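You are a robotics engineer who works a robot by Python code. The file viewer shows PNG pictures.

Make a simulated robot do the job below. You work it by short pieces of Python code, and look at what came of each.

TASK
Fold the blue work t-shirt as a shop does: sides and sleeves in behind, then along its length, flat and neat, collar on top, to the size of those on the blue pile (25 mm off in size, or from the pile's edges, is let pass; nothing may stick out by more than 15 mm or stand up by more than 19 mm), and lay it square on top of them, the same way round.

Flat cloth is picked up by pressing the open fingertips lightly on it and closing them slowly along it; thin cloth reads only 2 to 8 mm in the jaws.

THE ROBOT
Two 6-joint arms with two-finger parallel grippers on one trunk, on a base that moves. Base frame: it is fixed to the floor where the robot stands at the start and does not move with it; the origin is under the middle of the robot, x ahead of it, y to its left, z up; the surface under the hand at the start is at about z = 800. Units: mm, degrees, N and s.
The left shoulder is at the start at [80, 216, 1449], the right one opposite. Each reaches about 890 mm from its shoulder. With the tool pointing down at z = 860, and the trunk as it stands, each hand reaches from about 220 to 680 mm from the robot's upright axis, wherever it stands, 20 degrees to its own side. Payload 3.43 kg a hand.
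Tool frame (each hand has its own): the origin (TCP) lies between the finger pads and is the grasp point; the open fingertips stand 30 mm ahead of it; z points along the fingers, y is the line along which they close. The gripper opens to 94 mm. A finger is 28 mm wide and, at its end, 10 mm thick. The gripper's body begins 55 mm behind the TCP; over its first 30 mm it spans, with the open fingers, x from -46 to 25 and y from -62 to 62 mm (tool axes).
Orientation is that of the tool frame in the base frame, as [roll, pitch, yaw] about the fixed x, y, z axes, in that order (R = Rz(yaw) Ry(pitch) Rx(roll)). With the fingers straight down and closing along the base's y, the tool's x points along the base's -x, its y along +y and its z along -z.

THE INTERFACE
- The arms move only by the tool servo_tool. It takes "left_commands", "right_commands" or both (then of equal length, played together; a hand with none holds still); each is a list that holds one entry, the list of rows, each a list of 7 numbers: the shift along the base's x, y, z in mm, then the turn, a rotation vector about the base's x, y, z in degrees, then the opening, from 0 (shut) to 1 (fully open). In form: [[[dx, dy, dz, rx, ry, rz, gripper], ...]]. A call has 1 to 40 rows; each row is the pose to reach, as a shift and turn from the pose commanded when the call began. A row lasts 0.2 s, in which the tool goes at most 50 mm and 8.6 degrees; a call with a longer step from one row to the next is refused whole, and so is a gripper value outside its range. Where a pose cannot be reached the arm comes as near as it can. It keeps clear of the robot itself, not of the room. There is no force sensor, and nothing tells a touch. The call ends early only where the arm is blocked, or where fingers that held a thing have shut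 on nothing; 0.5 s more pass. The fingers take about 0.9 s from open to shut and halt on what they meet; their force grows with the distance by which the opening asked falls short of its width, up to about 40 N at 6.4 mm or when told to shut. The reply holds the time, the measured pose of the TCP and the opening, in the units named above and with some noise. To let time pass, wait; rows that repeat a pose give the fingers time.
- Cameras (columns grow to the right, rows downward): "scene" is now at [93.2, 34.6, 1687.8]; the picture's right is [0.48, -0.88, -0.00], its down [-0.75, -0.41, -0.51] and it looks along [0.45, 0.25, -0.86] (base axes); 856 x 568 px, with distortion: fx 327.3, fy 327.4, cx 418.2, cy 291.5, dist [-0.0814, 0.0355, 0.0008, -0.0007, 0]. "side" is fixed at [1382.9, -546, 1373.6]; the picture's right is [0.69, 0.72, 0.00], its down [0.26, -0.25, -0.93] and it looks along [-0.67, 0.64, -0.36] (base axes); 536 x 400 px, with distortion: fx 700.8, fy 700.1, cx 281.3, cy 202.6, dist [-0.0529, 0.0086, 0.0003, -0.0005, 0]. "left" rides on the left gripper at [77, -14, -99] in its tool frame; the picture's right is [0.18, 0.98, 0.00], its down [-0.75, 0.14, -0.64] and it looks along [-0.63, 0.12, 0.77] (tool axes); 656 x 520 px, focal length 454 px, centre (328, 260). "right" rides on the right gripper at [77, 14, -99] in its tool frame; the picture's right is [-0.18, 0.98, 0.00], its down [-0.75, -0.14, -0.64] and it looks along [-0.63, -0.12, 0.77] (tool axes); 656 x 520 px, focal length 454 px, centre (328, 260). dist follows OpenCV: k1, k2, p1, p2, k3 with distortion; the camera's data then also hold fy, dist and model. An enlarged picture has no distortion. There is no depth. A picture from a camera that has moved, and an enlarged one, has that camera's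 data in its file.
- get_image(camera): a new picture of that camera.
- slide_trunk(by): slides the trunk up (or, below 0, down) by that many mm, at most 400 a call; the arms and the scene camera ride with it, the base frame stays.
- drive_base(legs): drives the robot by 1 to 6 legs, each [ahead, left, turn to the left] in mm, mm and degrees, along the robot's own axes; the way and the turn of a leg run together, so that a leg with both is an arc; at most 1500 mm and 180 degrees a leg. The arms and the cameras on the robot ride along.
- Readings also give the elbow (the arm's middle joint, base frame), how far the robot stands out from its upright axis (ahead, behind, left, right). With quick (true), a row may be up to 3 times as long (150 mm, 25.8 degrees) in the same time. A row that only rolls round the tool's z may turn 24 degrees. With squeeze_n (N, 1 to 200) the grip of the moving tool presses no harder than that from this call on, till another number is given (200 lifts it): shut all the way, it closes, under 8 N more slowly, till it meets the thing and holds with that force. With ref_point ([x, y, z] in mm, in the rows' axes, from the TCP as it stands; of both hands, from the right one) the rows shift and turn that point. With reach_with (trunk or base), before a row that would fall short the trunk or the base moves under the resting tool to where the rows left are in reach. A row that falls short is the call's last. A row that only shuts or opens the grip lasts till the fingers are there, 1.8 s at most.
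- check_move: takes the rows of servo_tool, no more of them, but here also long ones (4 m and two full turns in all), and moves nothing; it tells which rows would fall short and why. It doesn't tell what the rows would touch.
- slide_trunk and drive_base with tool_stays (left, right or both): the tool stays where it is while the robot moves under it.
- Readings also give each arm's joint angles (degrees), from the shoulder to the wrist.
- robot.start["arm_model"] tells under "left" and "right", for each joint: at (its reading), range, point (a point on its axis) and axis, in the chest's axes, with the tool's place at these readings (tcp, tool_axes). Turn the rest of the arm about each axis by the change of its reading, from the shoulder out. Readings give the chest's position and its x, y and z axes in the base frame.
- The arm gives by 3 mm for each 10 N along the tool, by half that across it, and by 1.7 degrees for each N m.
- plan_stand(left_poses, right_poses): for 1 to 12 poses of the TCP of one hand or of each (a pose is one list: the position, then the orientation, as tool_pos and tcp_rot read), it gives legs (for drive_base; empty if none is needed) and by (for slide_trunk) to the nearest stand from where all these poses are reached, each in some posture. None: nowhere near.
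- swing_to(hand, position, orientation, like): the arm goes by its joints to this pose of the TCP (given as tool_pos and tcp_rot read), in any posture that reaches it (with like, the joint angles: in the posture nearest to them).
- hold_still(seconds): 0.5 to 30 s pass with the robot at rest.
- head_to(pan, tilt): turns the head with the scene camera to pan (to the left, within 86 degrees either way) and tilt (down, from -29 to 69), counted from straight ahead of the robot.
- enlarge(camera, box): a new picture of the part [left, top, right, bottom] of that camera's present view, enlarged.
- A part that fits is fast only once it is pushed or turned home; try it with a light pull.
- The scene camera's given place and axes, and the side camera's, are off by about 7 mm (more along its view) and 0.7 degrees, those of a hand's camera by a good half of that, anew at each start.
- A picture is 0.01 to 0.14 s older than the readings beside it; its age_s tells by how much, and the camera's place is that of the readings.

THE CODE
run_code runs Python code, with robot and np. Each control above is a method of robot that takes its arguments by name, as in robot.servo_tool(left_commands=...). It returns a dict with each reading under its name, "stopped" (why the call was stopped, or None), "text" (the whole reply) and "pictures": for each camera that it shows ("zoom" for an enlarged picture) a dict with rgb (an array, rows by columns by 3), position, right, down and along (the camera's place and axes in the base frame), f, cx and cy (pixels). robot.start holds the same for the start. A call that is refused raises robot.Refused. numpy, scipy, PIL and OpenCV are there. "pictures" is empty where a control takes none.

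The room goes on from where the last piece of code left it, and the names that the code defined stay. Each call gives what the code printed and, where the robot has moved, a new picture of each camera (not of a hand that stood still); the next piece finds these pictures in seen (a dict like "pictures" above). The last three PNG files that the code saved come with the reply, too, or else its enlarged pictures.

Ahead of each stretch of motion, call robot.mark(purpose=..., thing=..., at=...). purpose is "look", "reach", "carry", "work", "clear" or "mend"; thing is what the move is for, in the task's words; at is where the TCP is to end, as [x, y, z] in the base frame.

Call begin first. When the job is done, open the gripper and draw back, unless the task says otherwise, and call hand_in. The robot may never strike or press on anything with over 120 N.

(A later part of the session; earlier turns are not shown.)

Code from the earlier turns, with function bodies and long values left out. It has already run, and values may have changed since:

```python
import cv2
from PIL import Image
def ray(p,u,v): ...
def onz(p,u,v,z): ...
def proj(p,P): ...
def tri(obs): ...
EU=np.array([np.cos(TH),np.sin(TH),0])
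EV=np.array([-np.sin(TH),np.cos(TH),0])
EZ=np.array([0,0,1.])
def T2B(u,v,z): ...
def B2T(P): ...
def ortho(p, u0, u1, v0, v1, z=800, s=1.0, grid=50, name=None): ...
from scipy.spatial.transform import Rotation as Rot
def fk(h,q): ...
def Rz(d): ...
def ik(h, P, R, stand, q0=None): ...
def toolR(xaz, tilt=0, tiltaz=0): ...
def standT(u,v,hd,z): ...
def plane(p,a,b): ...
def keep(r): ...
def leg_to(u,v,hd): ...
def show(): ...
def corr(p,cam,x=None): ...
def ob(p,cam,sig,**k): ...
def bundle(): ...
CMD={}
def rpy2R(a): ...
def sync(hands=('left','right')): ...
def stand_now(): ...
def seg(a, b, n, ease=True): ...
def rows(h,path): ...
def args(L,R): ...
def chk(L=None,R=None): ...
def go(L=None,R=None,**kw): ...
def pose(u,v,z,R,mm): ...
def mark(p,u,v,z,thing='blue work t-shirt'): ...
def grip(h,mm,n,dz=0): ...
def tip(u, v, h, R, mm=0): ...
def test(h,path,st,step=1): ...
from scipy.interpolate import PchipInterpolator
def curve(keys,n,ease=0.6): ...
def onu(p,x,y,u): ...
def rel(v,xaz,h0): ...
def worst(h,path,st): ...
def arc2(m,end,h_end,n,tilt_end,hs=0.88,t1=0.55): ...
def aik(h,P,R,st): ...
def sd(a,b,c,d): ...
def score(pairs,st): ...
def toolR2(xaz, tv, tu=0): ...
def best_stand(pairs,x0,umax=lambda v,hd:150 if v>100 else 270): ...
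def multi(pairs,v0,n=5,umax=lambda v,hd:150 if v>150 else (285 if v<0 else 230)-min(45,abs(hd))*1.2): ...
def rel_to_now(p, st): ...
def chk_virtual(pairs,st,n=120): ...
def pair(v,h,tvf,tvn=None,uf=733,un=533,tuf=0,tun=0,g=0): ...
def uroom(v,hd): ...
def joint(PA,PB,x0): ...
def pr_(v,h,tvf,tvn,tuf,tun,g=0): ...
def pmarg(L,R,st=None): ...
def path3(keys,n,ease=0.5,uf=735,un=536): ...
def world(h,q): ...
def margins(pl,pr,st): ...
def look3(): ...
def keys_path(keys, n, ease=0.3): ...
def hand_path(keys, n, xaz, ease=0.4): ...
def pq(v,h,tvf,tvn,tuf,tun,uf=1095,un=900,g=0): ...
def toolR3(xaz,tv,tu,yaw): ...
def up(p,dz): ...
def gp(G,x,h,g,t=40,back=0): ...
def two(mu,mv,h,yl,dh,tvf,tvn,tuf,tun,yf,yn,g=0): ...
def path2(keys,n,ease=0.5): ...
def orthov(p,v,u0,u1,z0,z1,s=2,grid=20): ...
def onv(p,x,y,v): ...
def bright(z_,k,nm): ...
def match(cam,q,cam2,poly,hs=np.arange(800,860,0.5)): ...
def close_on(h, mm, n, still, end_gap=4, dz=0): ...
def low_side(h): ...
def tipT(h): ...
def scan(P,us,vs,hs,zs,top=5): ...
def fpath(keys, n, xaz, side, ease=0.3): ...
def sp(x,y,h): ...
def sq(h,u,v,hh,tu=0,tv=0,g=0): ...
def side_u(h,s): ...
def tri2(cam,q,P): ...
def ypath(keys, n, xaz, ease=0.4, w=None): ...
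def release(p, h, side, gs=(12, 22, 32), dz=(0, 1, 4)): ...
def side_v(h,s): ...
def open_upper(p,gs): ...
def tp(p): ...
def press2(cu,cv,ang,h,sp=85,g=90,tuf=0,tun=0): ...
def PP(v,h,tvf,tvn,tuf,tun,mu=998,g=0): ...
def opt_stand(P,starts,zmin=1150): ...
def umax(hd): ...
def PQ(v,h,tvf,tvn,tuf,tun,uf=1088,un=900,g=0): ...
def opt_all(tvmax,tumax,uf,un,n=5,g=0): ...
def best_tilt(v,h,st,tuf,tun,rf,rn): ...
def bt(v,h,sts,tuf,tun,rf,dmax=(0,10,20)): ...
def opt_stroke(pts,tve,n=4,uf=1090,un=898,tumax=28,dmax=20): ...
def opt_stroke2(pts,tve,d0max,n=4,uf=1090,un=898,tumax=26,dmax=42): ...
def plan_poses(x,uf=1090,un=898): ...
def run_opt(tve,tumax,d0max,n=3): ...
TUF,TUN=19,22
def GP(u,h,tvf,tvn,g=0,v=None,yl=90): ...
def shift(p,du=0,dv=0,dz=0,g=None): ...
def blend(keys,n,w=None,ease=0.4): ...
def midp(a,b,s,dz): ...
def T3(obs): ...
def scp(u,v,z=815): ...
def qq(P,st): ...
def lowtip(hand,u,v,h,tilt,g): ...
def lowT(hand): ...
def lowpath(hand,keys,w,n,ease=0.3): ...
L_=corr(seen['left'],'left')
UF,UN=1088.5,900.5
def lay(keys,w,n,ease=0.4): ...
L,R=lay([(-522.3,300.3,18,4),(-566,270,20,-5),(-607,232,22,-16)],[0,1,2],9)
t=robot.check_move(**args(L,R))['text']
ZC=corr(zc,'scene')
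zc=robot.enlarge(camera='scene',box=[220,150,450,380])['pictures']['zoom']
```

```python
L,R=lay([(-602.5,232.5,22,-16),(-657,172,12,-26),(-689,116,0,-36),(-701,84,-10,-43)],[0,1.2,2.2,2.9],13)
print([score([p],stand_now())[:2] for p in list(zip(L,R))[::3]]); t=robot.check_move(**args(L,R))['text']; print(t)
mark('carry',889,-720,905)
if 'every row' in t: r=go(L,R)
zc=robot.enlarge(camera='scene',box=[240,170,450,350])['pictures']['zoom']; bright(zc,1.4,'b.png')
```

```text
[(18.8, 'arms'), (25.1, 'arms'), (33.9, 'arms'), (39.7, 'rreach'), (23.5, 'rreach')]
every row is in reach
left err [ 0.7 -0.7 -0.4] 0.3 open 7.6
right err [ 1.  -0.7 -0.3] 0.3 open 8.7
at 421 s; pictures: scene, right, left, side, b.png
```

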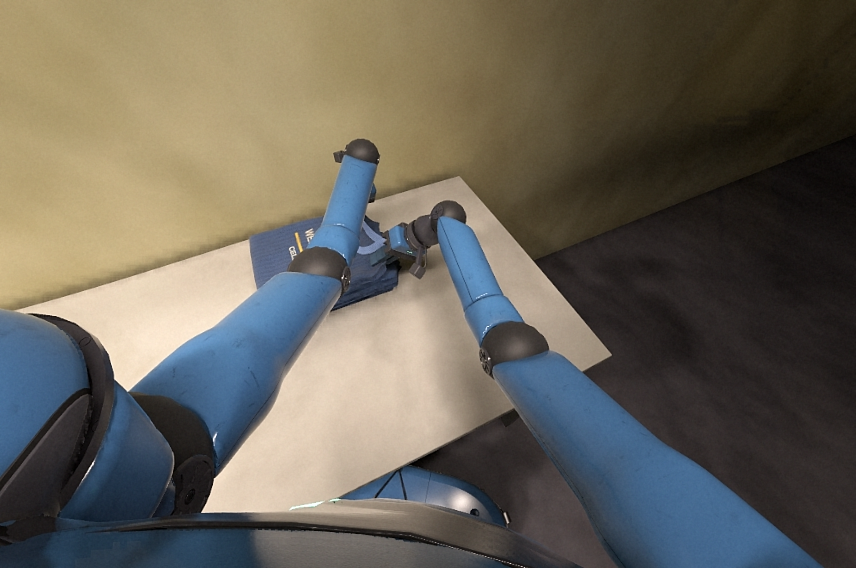

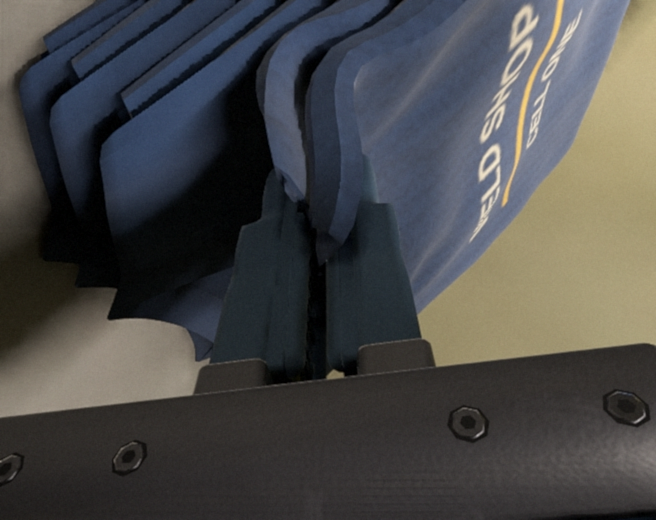

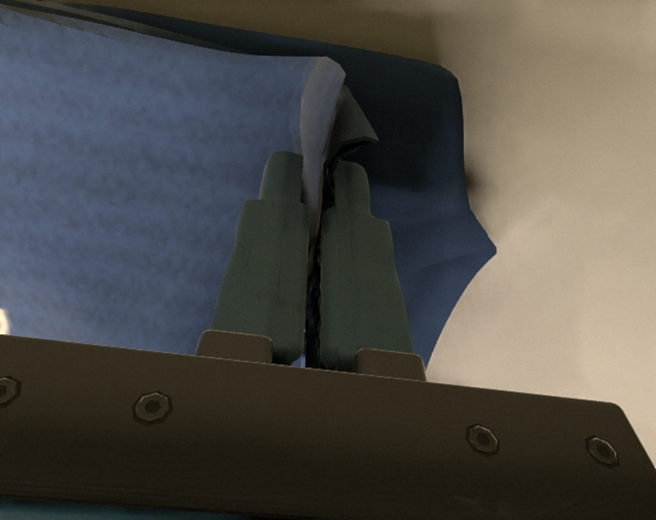

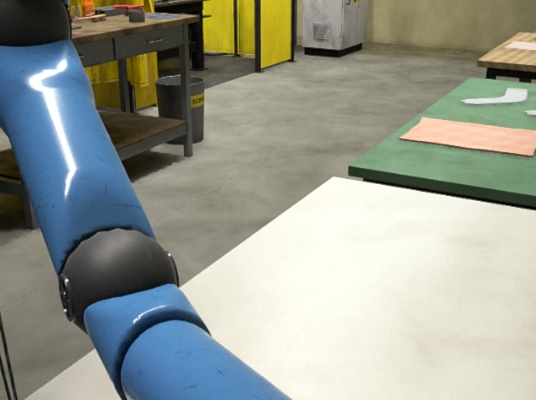

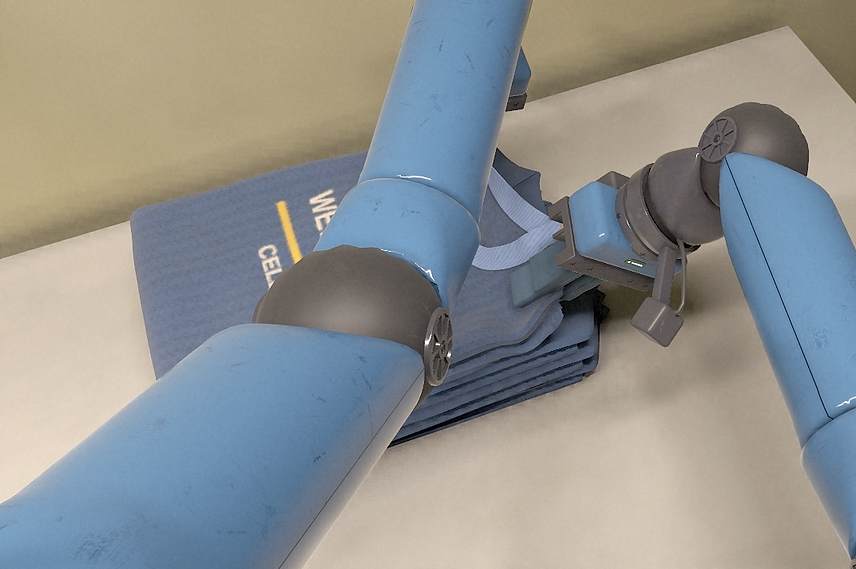

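```python
ZC=corr(zc,'scene'); L_=corr(seen['left'],'left'); R_=corr(seen['right'],'right')
for q in ((132,218),(140,300),(157,377),(150,204),(260,175),(365,150)): print(q,[B2T(onz(ZC,*q,z)).round()[:2] for z in (868,876,884)])
print('pile far edge (left cam)',[B2T(onz(L_,*q,848)).round()[:2] for q in ((110,5),(300,38),(440,65),(460,90),(495,249))])
print('packet far edge',[B2T(onz(L_,*q,875)).round()[:2] for q in ((10,3),(130,28),(240,55))])
im=ortho(ZC,820,1180,-820,-380,z=876,s=2,grid=20); Image.fromarray(im).save('a.png')
zr=robot.enlarge(camera='right',box=[0,0,440,380])['pictures']['zoom']; bright(zr,1.9,'c.png')
```

```text
(132, 218) [array([1147., -421.]), array([1138., -422.]), array([1128., -424.])]
(140, 300) [array([1048., -412.]), array([1040., -414.]), array([1031., -416.])]
(157, 377) [array([ 962., -411.]), array([ 954., -413.]), array([ 947., -415.])]
(150, 204) [array([1158., -438.]), array([1148., -439.]), array([1139., -441.])]
(260, 175) [array([1153., -535.]), array([1144., -535.]), array([1134., -536.])]
(365, 150) [array([1145., -631.]), array([1135., -630.]), array([1126., -630.])]
pile far edge (left cam) [array([1135., -612.]), array([1136., -685.]), array([1135., -737.]), array([1128., -746.]), array([1072., -776.])]
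packet far edge [array([1128., -594.]), array([1127., -634.]), array([1125., -671.])]
at 424 s; pictures: a.png, c.png
```

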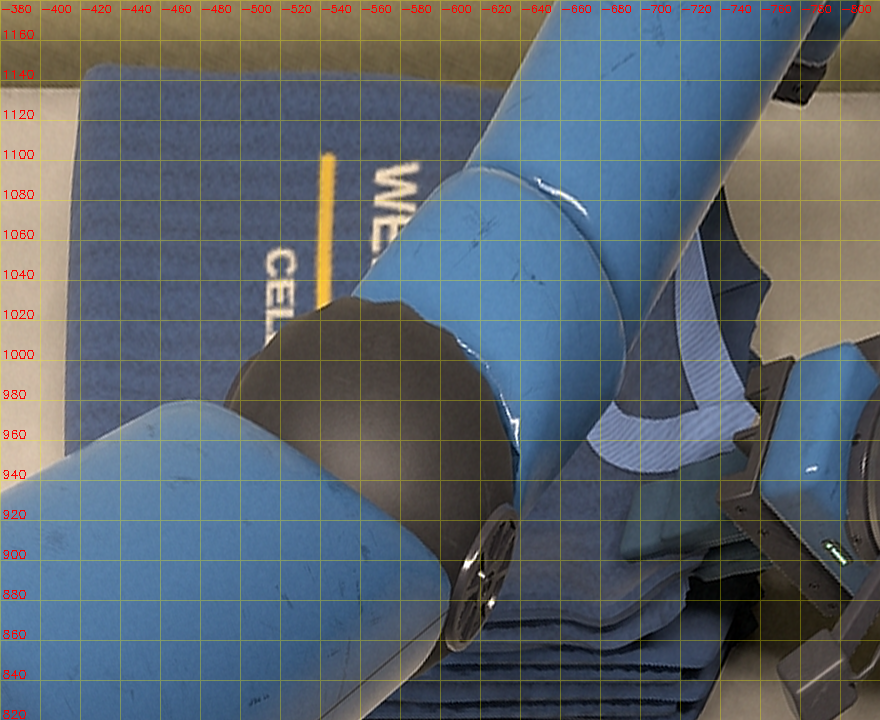

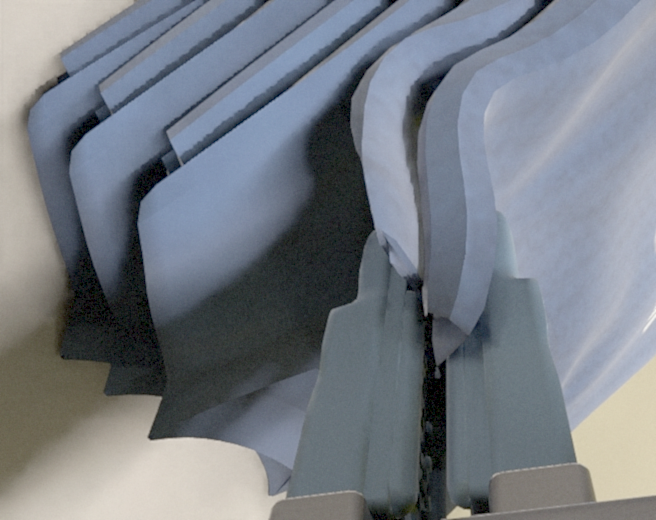

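```python
Lk=[(UF,-704.7,83.3,-10,TUF,7.6),(UF,-722,82,-9,TUF,25),(UF,-750,85,-6,TUF,50),(UF,-788,91,2,TUF,50),(UF-4,-812,106,8,TUF,50),(UF-10,-820,150,12,TUF,50)]
Rk=[(UN,-704.2,81,-43,TUN,8.7),(UN,-705,80,-43,TUN,28),(UN,-728,79,-36,TUN,40),(UN,-768,81,-23,TUN,40),(UN-4,-792,100,-15,TUN,40),(UN-12,-800,150,-12,TUN,40)]
def fpath2(keys,w,n,xaz,side,ease=0.2):
    f=PchipInterpolator(np.array(w,float)/w[-1],np.array(keys,float)); t=np.arange(1,n+1)/n; t=np.clip((1-ease)*t+ease*(0.5-0.5*np.cos(np.pi*t)),0,1); out=[]
    for u,v,h,a,b,g in f(t):
        Rm=toolR2(xaz,a,b); p=tip(u,v,h,Rm,g); y=Rm[:,1]*np.sign(Rm[:,1]@EV)*side; p[0]=p[0]-y*g/2; out.append(p)
    return out
w=[0,3,7,11,14,17]
L=fpath2(Lk,w,19,0,-1); R=fpath2(Rk,w,19,180,-1)
for X in (L,R): X[0][2]=max(X[0][2],13/94)
print([score([p],stand_now())[:2] for p in list(zip(L,R))[::2]]); t=robot.check_move(**args(L,R))['text']; print(t)
```

```text
[(24.5, 'rreach'), (23.5, 'lreach'), (22.9, 'lreach'), (23.3, 'lreach'), (20.9, 'lreach'), (19.7, 'lreach'), (19.8, 'lreach'), (23.8, 'lreach'), (31.6, 'lreach'), (32.5, 'arms')]
every row is in reach
at 426 s; pictures: scene, side
```

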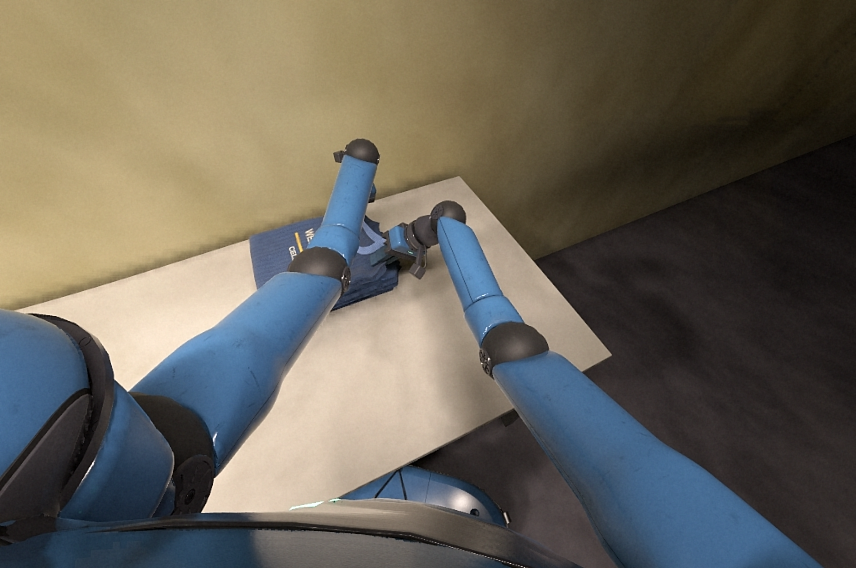

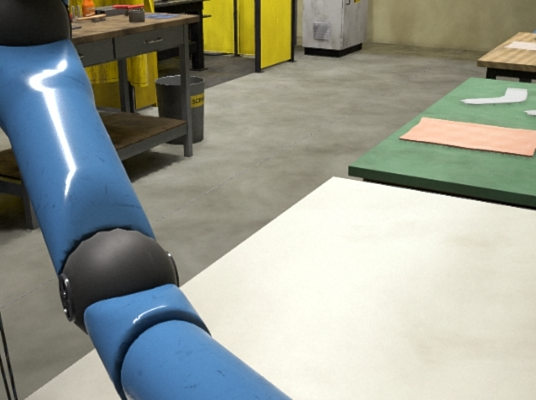

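```python
L=[[CMD['left'][0],CMD['left'][1],15/94]]*2+[[p[0],p[1],max(p[2],16/94)] for p in L[1:]]
R=[[CMD['right'][0],CMD['right'][1],15/94]]*2+[[p[0],p[1],max(p[2],17/94)] for p in R[1:]]
mark('clear',876,-786,985)
r=go(L,R)
zc=robot.enlarge(camera='scene',box=[240,170,450,350])['pictures']['zoom']; bright(zc,1.4,'b.png')
```

```text
left err [ 0.8 -0.8 -0.6] 0.4 open 49.8
right err [ 0.6 -0.  -0.9] 0.2 open 38.9
at 432 s; pictures: scene, right, left, side, b.png
```

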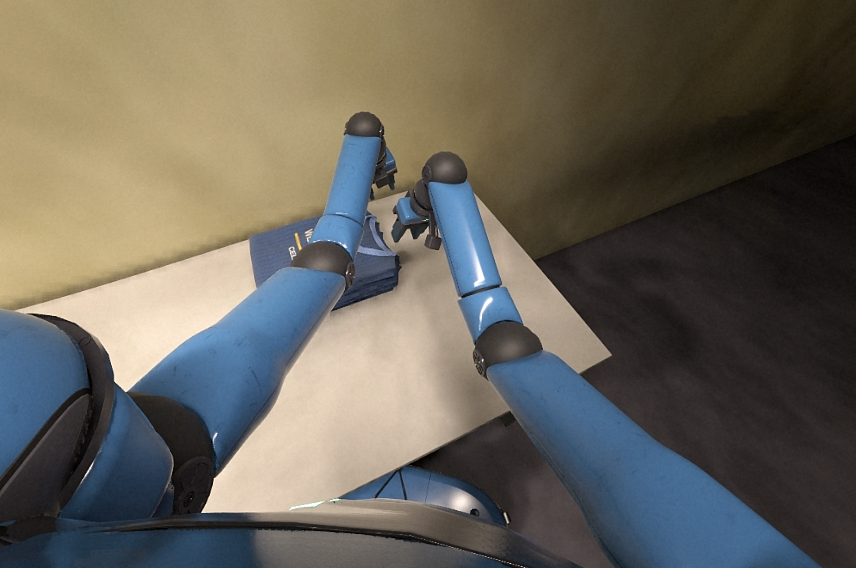

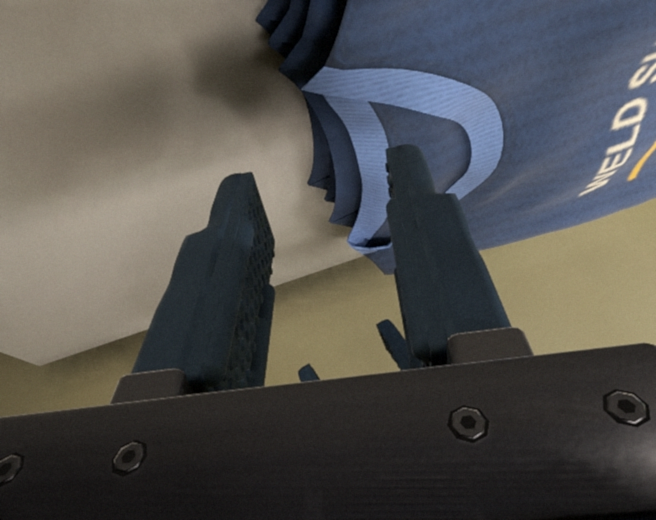

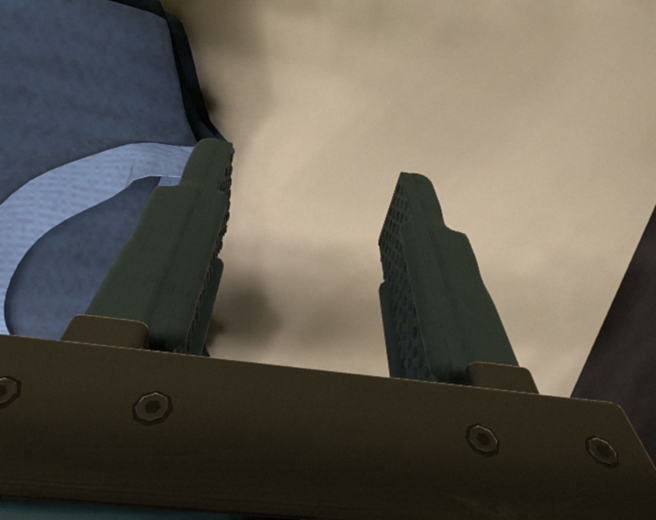

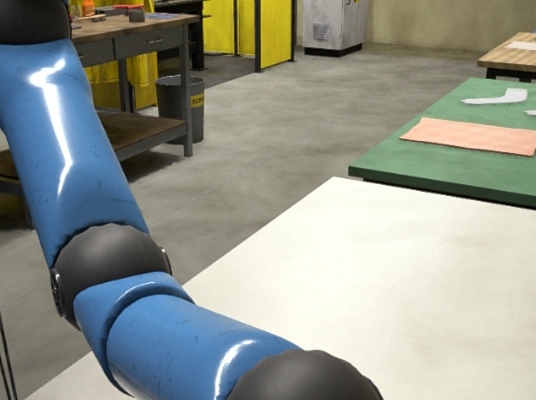

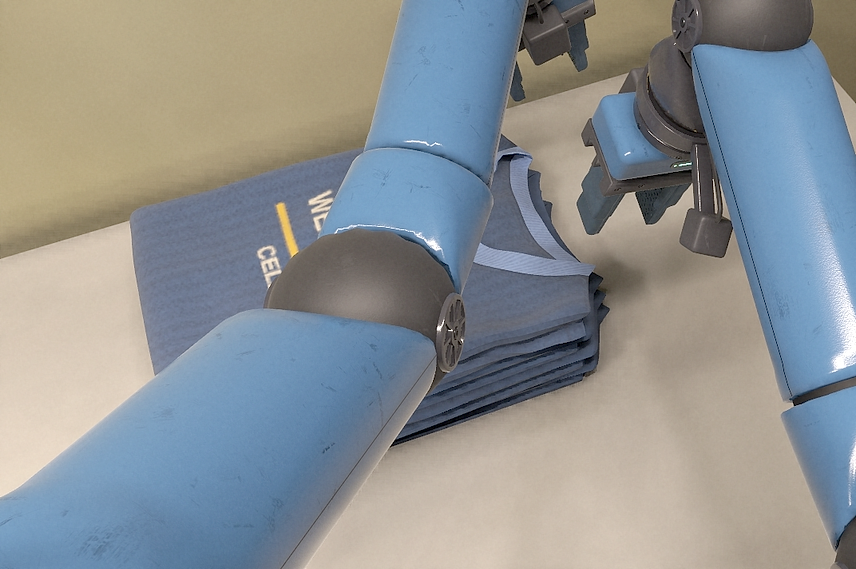

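```python
V1={'scene':corr(zc,'scene'),'left':corr(seen['left'],'left'),'right':corr(seen['right'],'right')}
zr=robot.enlarge(camera='right',box=[240,0,656,300])['pictures']['zoom']; bright(zr,1.7,'a.png'); V1['zr']=corr(zr,'right')
zl=robot.enlarge(camera='left',box=[0,0,300,360])['pictures']['zoom']; bright(zl,1.7,'b.png'); V1['zl']=corr(zl,'left')
z2=robot.enlarge(camera='scene',box=[325,200,415,315])['pictures']['zoom']; bright(z2,1.4,'c.png'); V1['z2']=corr(z2,'scene')
```

```text
at 432 s; pictures: a.png, b.png, c.png
```

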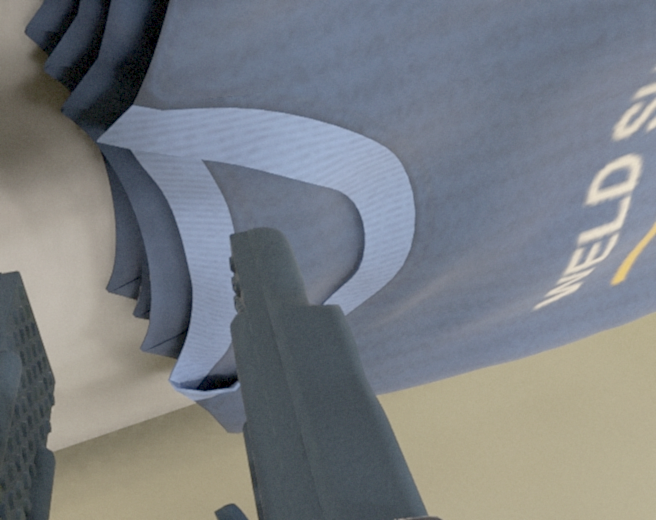

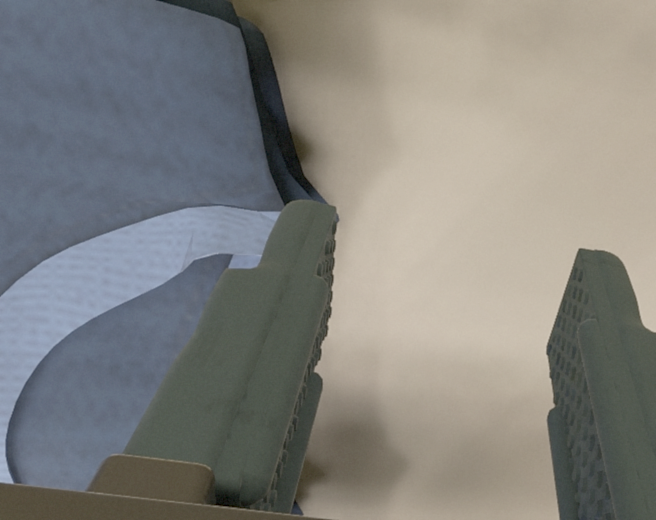

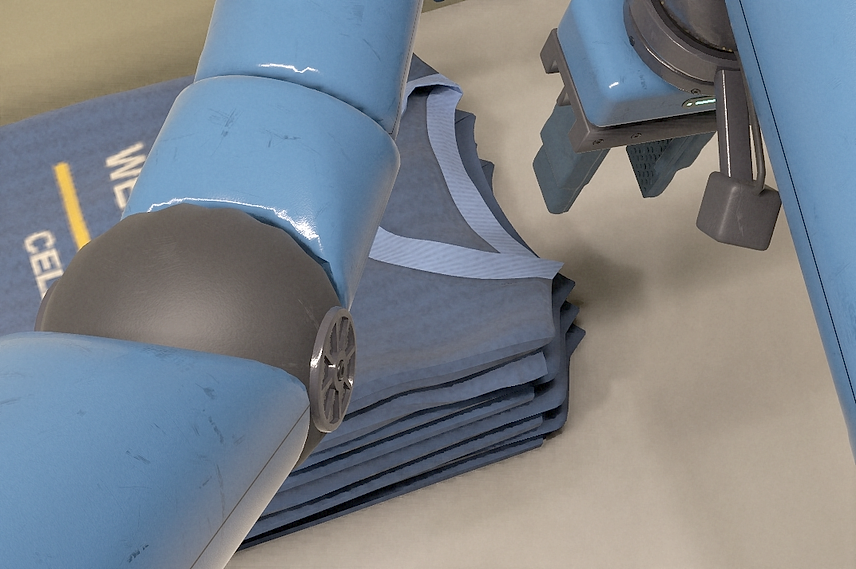

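```python
st=stand_now()
cands=[]
for u in (900,940,980):
  for v in (-330,-290):
    for tv in (35,45):
      for yaw in (60,75,90):
        pl=tip(u,v,105,Rot.from_rotvec(-EU*np.radians(tv)).as_matrix()@toolR(yaw),94)
        pr=tip(790,-640,85,toolR2(180,0,48),94)
        cands.append((score([(pl,pr)],st)[:2],u,v,tv,yaw))
cands.sort(key=lambda c:-c[0][0]); print(cands[:10])
```

```text
[((-24.5, 'lq6'), 980, -330, 45, 60), ((-24.5, 'lq6'), 980, -330, 45, 75), ((-24.5, 'lq6'), 980, -330, 45, 90), ((-27.6, 'lq6'), 980, -290, 45, 60), ((-27.6, 'lq6'), 980, -290, 45, 75), ((-27.6, 'lq6'), 980, -290, 45, 90), ((-30.8, 'lq6'), 980, -330, 35, 60), ((-30.8, 'lq6'), 980, -330, 35, 75), ((-30.8, 'lq6'), 980, -330, 35, 90), ((-32.8, 'lq6'), 980, -290, 35, 60)]
at 432 s; pictures: none, as the robot has not moved
```

```python
cands=[]
pr=tip(790,-650,85,toolR2(180,0,48),94)
for u in (940,1000):
  for v in (-330,-290):
    for tv in (25,35,45):
      for tu in (15,25):
        pl=tip(u,v,112,toolR2(80,tv,tu),94)
        cands.append((score([(pl,pr)],st)[:2],u,v,tv,tu))
print([c for c in cands if c[0][0]>10])
pl=tip(1000,-320,112,toolR2(80,40,22),94)
ml=tip(1045,-590,165,toolR2(35,26,22),75); mr=tip(835,-745,150,toolR2(180,-8,33),65)
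L=blend([CMD['left'],ml,pl],17,[0,1,2.1],0.4); R=blend([CMD['right'],mr,pr],17,[0,1,2.1],0.4)
print([score([p],st)[:2] for p in list(zip(L,R))[::2]]); t=robot.check_move(**args(L,R))['text']; print(t)
print('lowest left finger',[ (round(tp(p)[1]),round(tp(p)[2]-(p[2]*47+10)*abs(p[1][2,1])-14*abs(p[1][2,0]))) for p in L[8:]])
```

```text
[((20.1, 'lq6'), 940, -330, 25, 25), ((24.7, 'lq6'), 940, -330, 35, 25), ((29.1, 'rin'), 940, -330, 45, 25), ((15.1, 'lq6'), 940, -290, 25, 25), ((17.7, 'lq6'), 940, -290, 35, 25), ((21.4, 'lq6'), 940, -290, 45, 25), ((29.1, 'rin'), 1000, -330, 25, 25), ((12.2, 'lq6'), 1000, -330, 35, 15), ((29.1, 'rin'), 1000, -330, 35, 25), ((18.8, 'lq6'), 1000, -330, 45, 15), ((29.1, 'rin'), 1000, -330, 45, 25), ((29.1, 'rin'), 1000, -290, 25, 25), ((29.1, 'rin'), 1000, -290, 35, 25), ((13.3, 'lq6'), 1000, -290, 45, 15), ((29.1, 'rin'), 1000, -290, 45, 25)]
[(41.6, 'arms'), (68.2, 'arms'), (68.4, 'lq6'), (58.2, 'lq6'), (48.9, 'lq6'), (40.3, 'lq6'), (36.9, 'lq6'), (35.7, 'lq6'), (29.1, 'rin')]
every row is in reach
lowest left finger [(-562, 136), (-527, 131), (-492, 124), (-458, 117), (-425, 109), (-395, 101), (-367, 94), (-342, 87), (-320, 81)]
at 432 s; pictures: scene, side
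```

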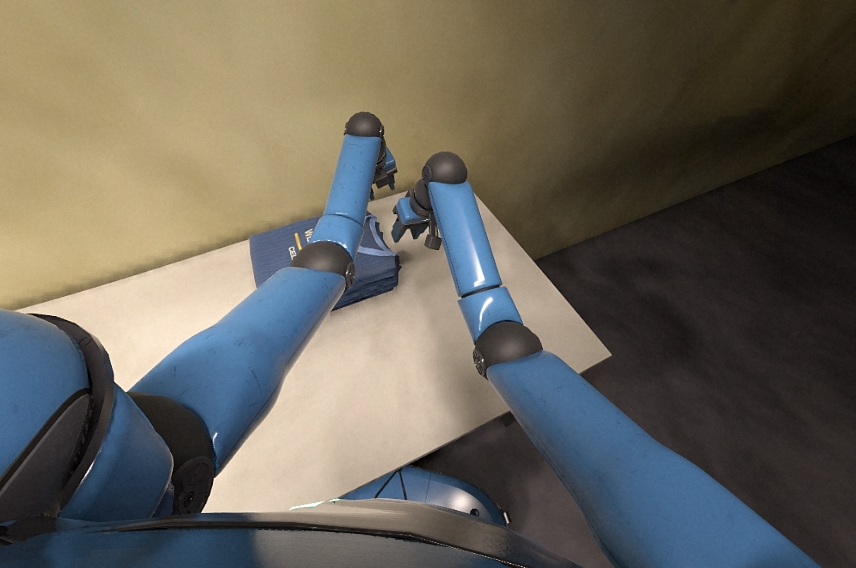

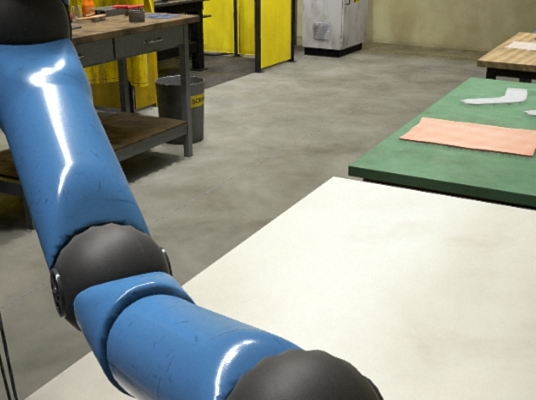

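```python
pl=tip(1000,-315,122,toolR2(80,40,23),94); ml=tip(1045,-590,185,toolR2(35,26,23),75)
L=blend([CMD['left'],ml,pl],17,[0,1,2.1],0.4)
print(pmarg(L,R)); t=robot.check_move(**args(L,R))['text']; print(t)
mark('clear',768,-650,906)
if 'every row' in t: r=go(L,R,squeeze_n=200)
zc=robot.enlarge(camera='scene',box=[235,190,420,345])['pictures']['zoom']; bright(zc,1.3,'a.png'); ZC=corr(zc,'scene')
```

```text
(29.1, 'rin', 16)
every row is in reach
left err [ 0.4  0.4 -1.4] 0.3 open 93.0
right err [ 0.4  0.3 -0.7] 0.2 open 91.8
at 435 s; pictures: scene, right, left, side, a.png
```

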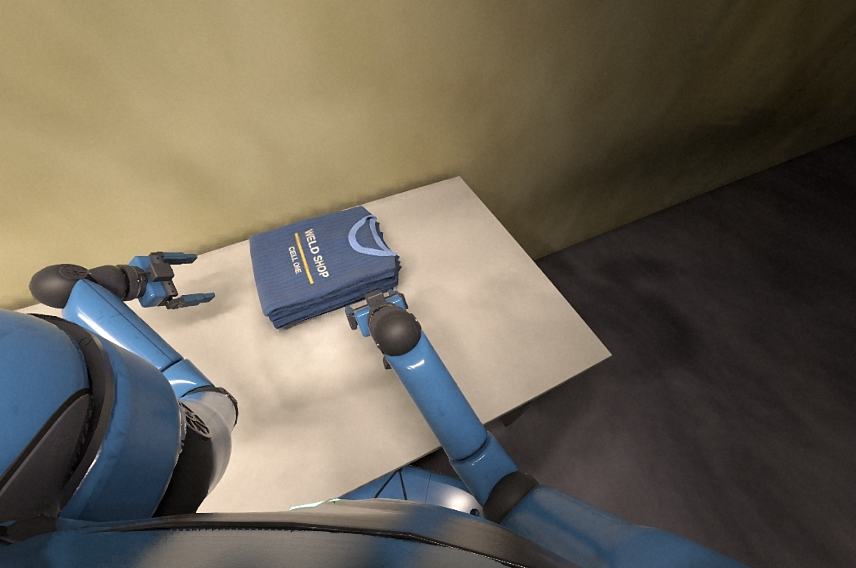

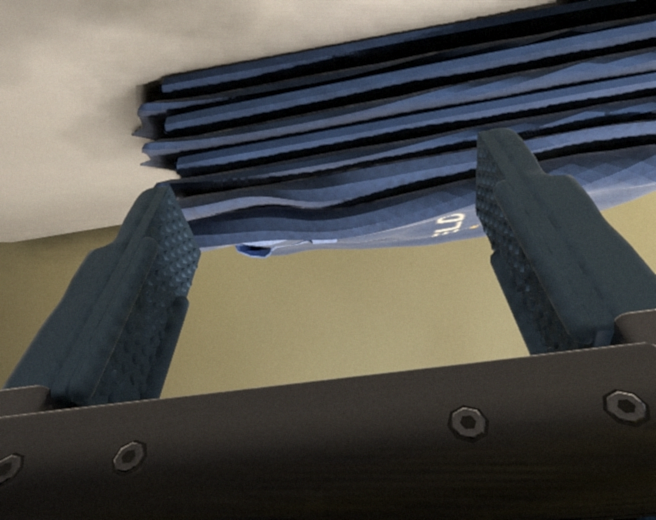

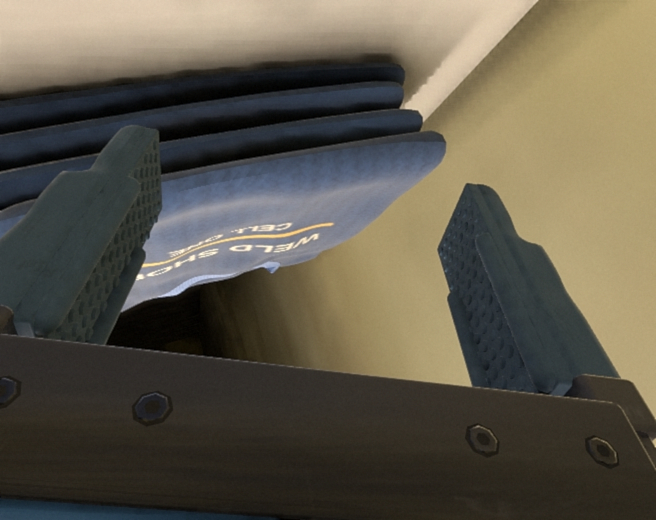

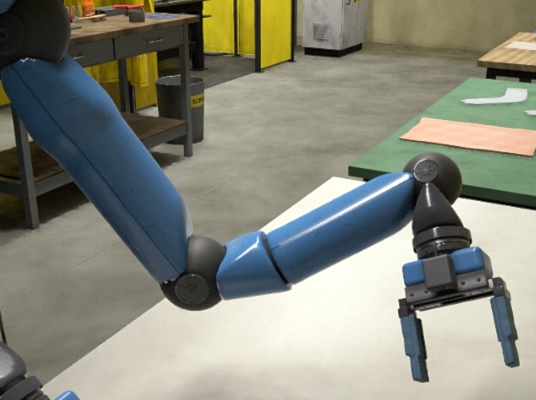

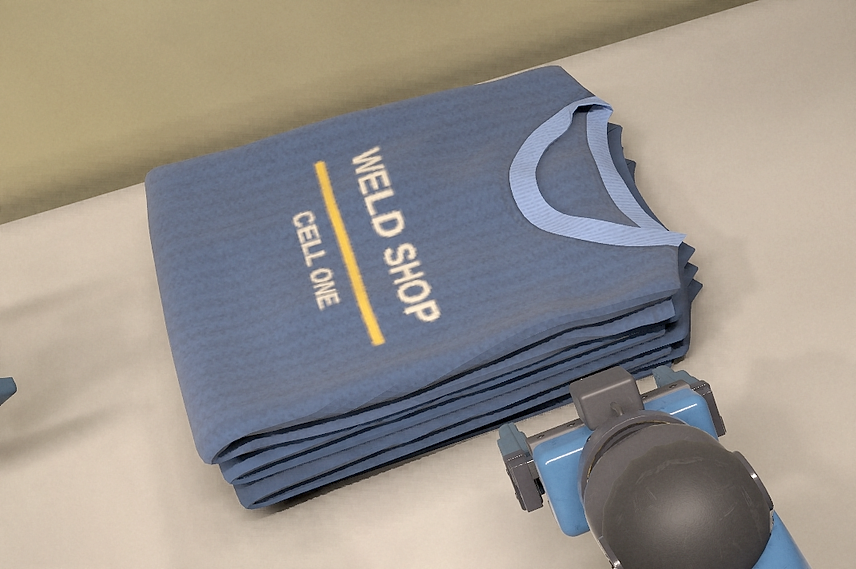

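```python
zr=robot.enlarge(camera='right',box=[110,0,656,290])['pictures']['zoom']; ZR=corr(zr,'right')
zl=robot.enlarge(camera='left',box=[0,30,470,330])['pictures']['zoom']; ZL=corr(zl,'left')
def orthou(p,u,v0,v1,z0,z1,s=3,grid=10):
    vs=np.arange(v1,v0,-1/s); zs=np.arange(z1,z0,-1/s); V,Z=np.meshgrid(vs,zs)
    P=u*EU+V[...,None]*EV+Z[...,None]*EZ; q=proj(p,P).astype(np.float32)
    im=cv2.remap(np.ascontiguousarray(p['rgb']),q[...,0],q[...,1],cv2.INTER_CUBIC); im=np.clip(255*(im/255.)**(1/1.6),0,255).astype(np.uint8); ov=im.copy()
    for v in range(v0,v1,20): x=int((v1-v)*s); cv2.line(ov,(x,0),(x,im.shape[0]),(255,255,0),1)
    for z in range(z0,z1,grid): y=int((z1-z)*s); cv2.line(ov,(0,y),(im.shape[1],y),(255,255,0),1)
    im=cv2.addWeighted(ov,.25,im,.75,0)
    for v in range(v0,v1,40): cv2.putText(im,str(v),(int((v1-v)*s)+1,12),0,.4,(255,0,0),1)
    for z in range(z0,z1,grid): cv2.putText(im,str(z-801),(2,int((z1-z)*s)-2),0,.4,(255,0,0),1)
    return im
print('cams',B2T(ZR['position']).round(),B2T(ZL['position']).round())
Image.fromarray(np.vstack([orthou(ZR,863,-800,-400,791,921),orthou(ZC,863,-800,-400,791,921)])).save('a.png')
im=orthov(ZL,-418,840,1160,791,931,s=3.6,grid=10); Image.fromarray(np.clip(255*(im/255.)**(1/1.4),0,255).astype(np.uint8)).save('b.png')
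Image.fromarray(ortho(ZC,820,1180,-820,-380,z=882,s=2,grid=20)).save('c.png')
```

```text
cams [ 644. -635.  915.] [ 954. -178.  964.]
at 435 s; pictures: a.png, b.png, c.png
```

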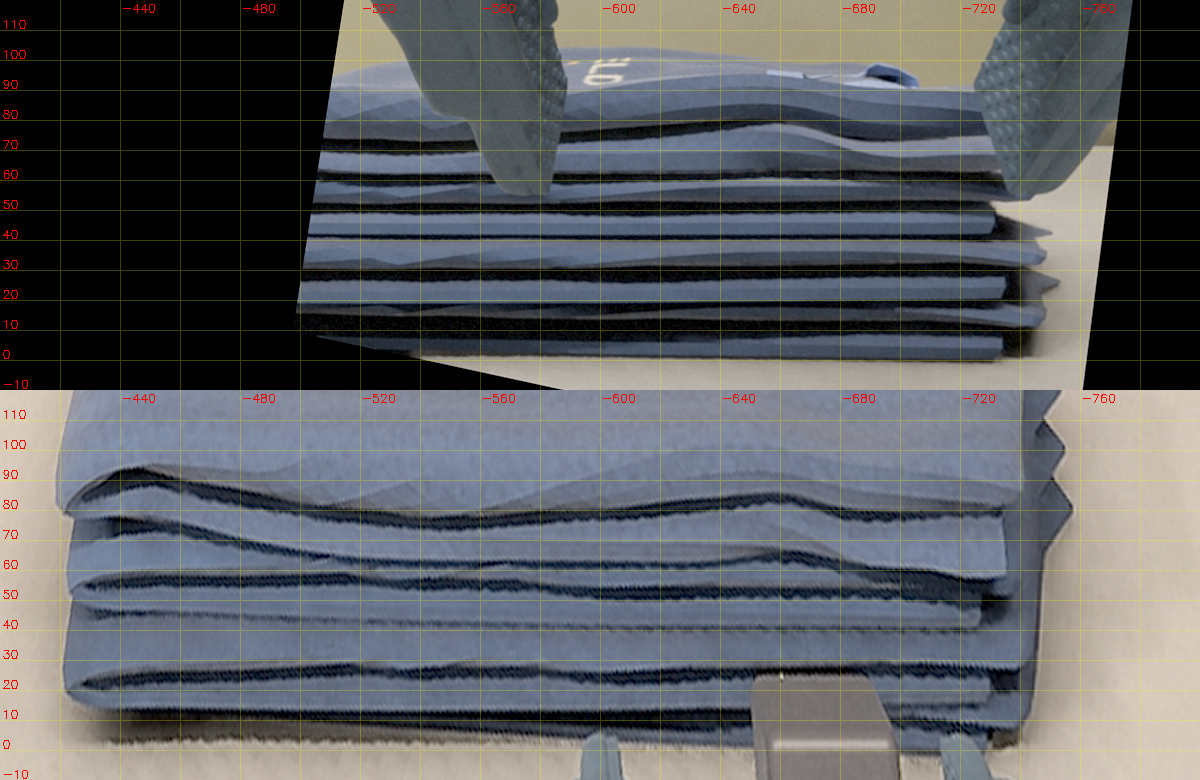

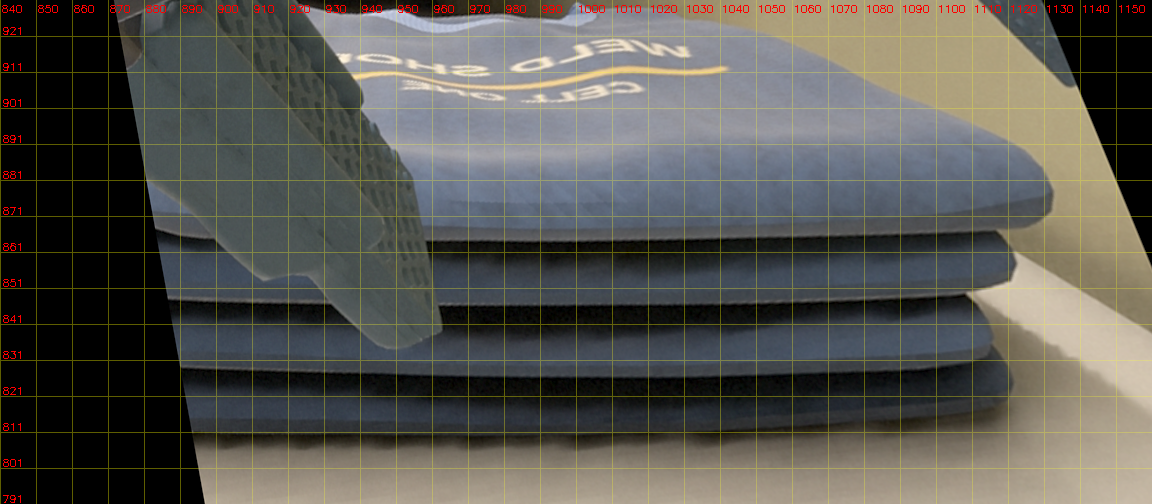

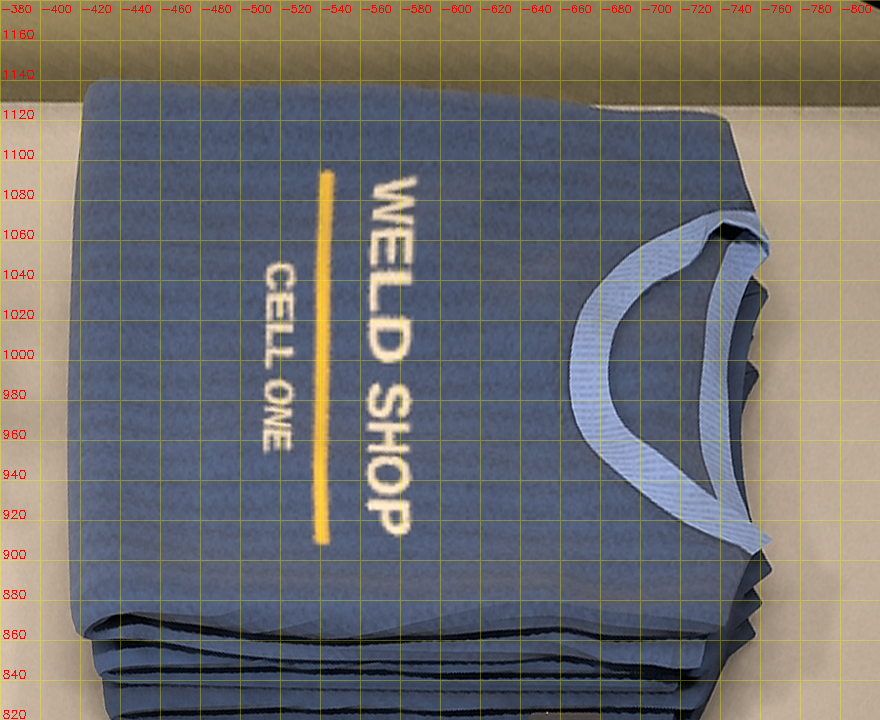

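```python
L_=corr(seen['left'],'left'); R_=corr(seen['right'],'right')
print('line far end',T3([(ZC,320,163),(L_,333,225)]))
print('far rib arch',T3([(ZC,596,98),(R_,255,254),(L_,272,272)]))
print('near neck pt',T3([(ZC,685,235),(V1['zr'],97,141)]),'far neck pt',T3([(ZC,613,110),(V1['zr'],169,380)]))
print('near rib base',T3([(ZC,678,247),(V1['zr'],135,106)]))
print('far shoulder',T3([(ZC,562,69),(V1['zr'],228,431),(V1['zl'],238,28)]))
print('far fold corner',T3([(ZC,147,175),(L_,445,150)]))
# height along the yellow line: match its centre in both views
def line_pts(p,box):
    im=p['rgb'].astype(int); x0,y0,x1,y1=box; m=(im[...,0]-im[...,2]>35)&(im[...,0]>150); m[:y0]=0;m[y1:]=0;m[:,:x0]=0;m[:,x1:]=0; ys,xs=np.nonzero(m); return xs,ys
xs,ys=line_pts(ZC,(305,155,395,350)); c=np.polyfit(ys,xs,3); lineC=np.array([(np.polyval(c,y),y) for y in range(160,348,6)])
xs,ys=line_pts(L_,(145,215,340,268))
for x in range(155,335,15):
    k=abs(xs-x)<2
    if k.sum(): print(match(L_,(x,np.median(ys[k])),ZC,lineC,np.arange(860,915,0.5))[1]-[0,0,801],end=' ')
print()
# upper bound of the top from the right camera's silhouette, for a crest at various depths
cam=B2T(R_['position'])
for q in ((380,248),(440,241),(470,238),(600,208),(650,194)):
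    print(q,[(onu(R_,*q,u)-[0,0,801]).round()[1:] for u in (960,1040,1120)])
```

```text
line far end ((1088, -544, 85), [0.1, 0.1])
far rib arch ((1067, -755, 82), [2.4, 1.5, 1.8])
near neck pt ((934, -773, 53), [0.0, 0.0]) far neck pt ((1071, -770, 65), [1.5, 1.5])
near rib base ((915, -760, 65), [0.3, 0.3])
far shoulder ((1124, -747, 76), [2.1, 2.4, 1.3])
far fold corner ((1135, -424, 80), [0.7, 0.7])
[ 939. -535.   83.] [ 950. -534.   83.] [ 962. -534.   81.] [ 974. -535.   79.] [ 986. -536.   77.] [ 999. -540.   77.] [1011. -543.   77.] [1024. -546.   79.] [1037. -551.   81.] [1051. -556.   82.] [1066. -563.   87.] [1084. -566.   77.] 
(380, 248) [array([-636.,   98.]), array([-636.,   94.]), array([-636.,   90.])]
(440, 241) [array([-595.,   99.]), array([-585.,   95.]), array([-574.,   92.])]
(470, 238) [array([-575.,  100.]), array([-560.,   97.]), array([-544.,   93.])]
(600, 208) [array([-490.,   93.]), array([-454.,   87.]), array([-417.,   82.])]
(650, 194) [array([-459.,   88.]), array([-415.,   82.]), array([-370.,   76.])]
at 435 s; pictures: none, as the robot has not moved
```

```python
zl6=robot.enlarge(camera='left',box=[130,205,360,305])['pictures']['zoom']; ZL6=corr(zl6,'left'); bright(zl6,1.3,'a.png')
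zr6=robot.enlarge(camera='right',box=[340,190,490,270])['pictures']['zoom']; ZR6=corr(zr6,'right'); bright(zr6,1.3,'b.png')
zc6=robot.enlarge(camera='scene',box=[280,215,345,290])['pictures']['zoom']; ZC6=corr(zc6,'scene')
def patch(p,u,v,z,du=12,dv=22):
    U,V=np.meshgrid(np.arange(u-du,u+du,0.7),np.arange(v-dv,v+dv,0.7)); P=U[...,None]*EU+V[...,None]*EV+z*EZ; q=proj(p,P).astype(np.float32)
    return cv2.GaussianBlur(cv2.remap(p['rgb'][...,0].astype(np.float32),q[...,0],q[...,1],cv2.INTER_LINEAR),(0,0),2)
def ncc(a,b): a=a-a.mean(); b=b-b.mean(); return float((a*b).sum()/np.sqrt((a*a).sum()*(b*b).sum()+1e-9))
for v in (-577,-542,-520):
    row=[]
    for u in range(930,1100,20):
        zs_=np.arange(870,902,0.5); s=[ncc(patch(ZC6,u,v,z,12,22 if v<-560 else 11),patch(ZL6,u,v,z,12,22 if v<-560 else 11)) for z in zs_]
        row.append((u,float(zs_[int(np.argmax(s))]-801),round(max(s),2)))
    print(v,row)
```

```text
-577 [(930, 82.5, 0.64), (950, 89.5, 0.69), (970, 89.0, 0.64), (990, 76.5, 0.91), (1010, 79.0, 0.49), (1030, 86.0, 0.61), (1050, 88.0, 0.6), (1070, 76.0, 0.69), (1090, 85.5, 0.8)]
-542 [(930, 82.0, 0.22), (950, 82.5, 0.61), (970, 77.5, 0.52), (990, 77.0, 0.96), (1010, 78.0, 0.52), (1030, 75.0, 0.33), (1050, 84.0, 0.81), (1070, 83.0, 0.92), (1090, 83.5, 0.85)]
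-520 [(930, 100.5, 0.23), (950, 83.0, 0.82), (970, 98.5, 0.62), (990, 89.5, 0.68), (1010, 78.0, 0.69), (1030, 81.0, 0.45), (1050, 82.0, 0.82), (1070, 73.0, 0.74), (1090, 78.0, 0.9)]
at 435 s; pictures: a.png, b.png
```

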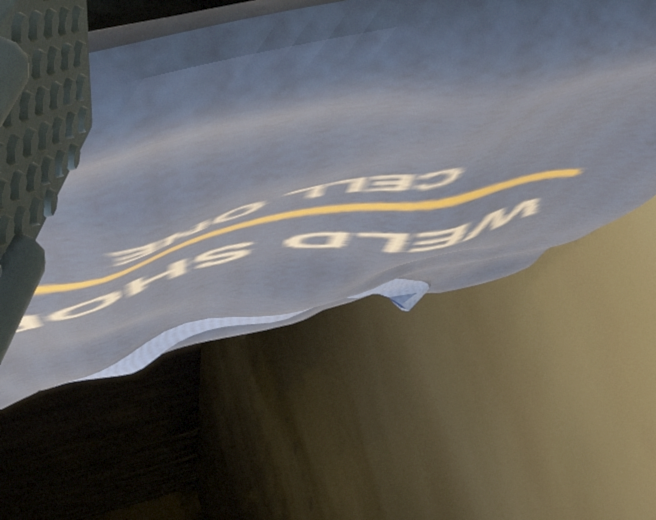

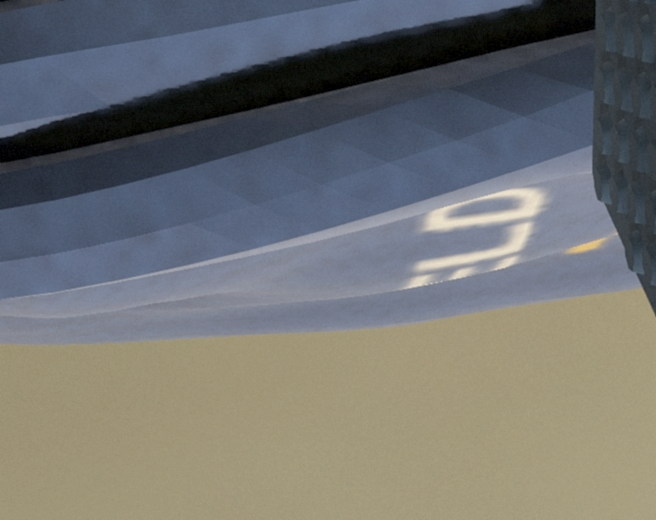

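```python
mark('clear',618,-590,906)
r=keep(robot.drive_base(legs=[leg_to(130,-455,-38.9)])); sync(); show()
zc=robot.enlarge(camera='scene',box=[260,150,440,300])['pictures']['zoom']; bright(zc,1.3,'a.png')
Image.fromarray(ortho(corr(zc,'scene'),820,1180,-820,-380,z=882,s=1.6,grid=20)).save('b.png')
```

```text
t 437.5 stand [ 134.9 -450.8] -38.7 chest z 1274.3 head [14.0, 56.0]
left [ 838.  -233.7  943.6] [149.9, 35.4, 98.5] open 93.0 q [66.2, 25.6, 0.0, 94.0, 47.3, -106.4, -99.5] elbow [ 496. -248.  964.]
right [ 617.6 -585.9  905.3] [179.8, 48.2, -160.2] open 91.8 q [-50.7, 12.9, 0.0, 104.3, -9.3, -69.9, 11.3] elbow [ 172. -647.  930.]
at 437 s; pictures: scene, right, left, side, a.png, b.png
```

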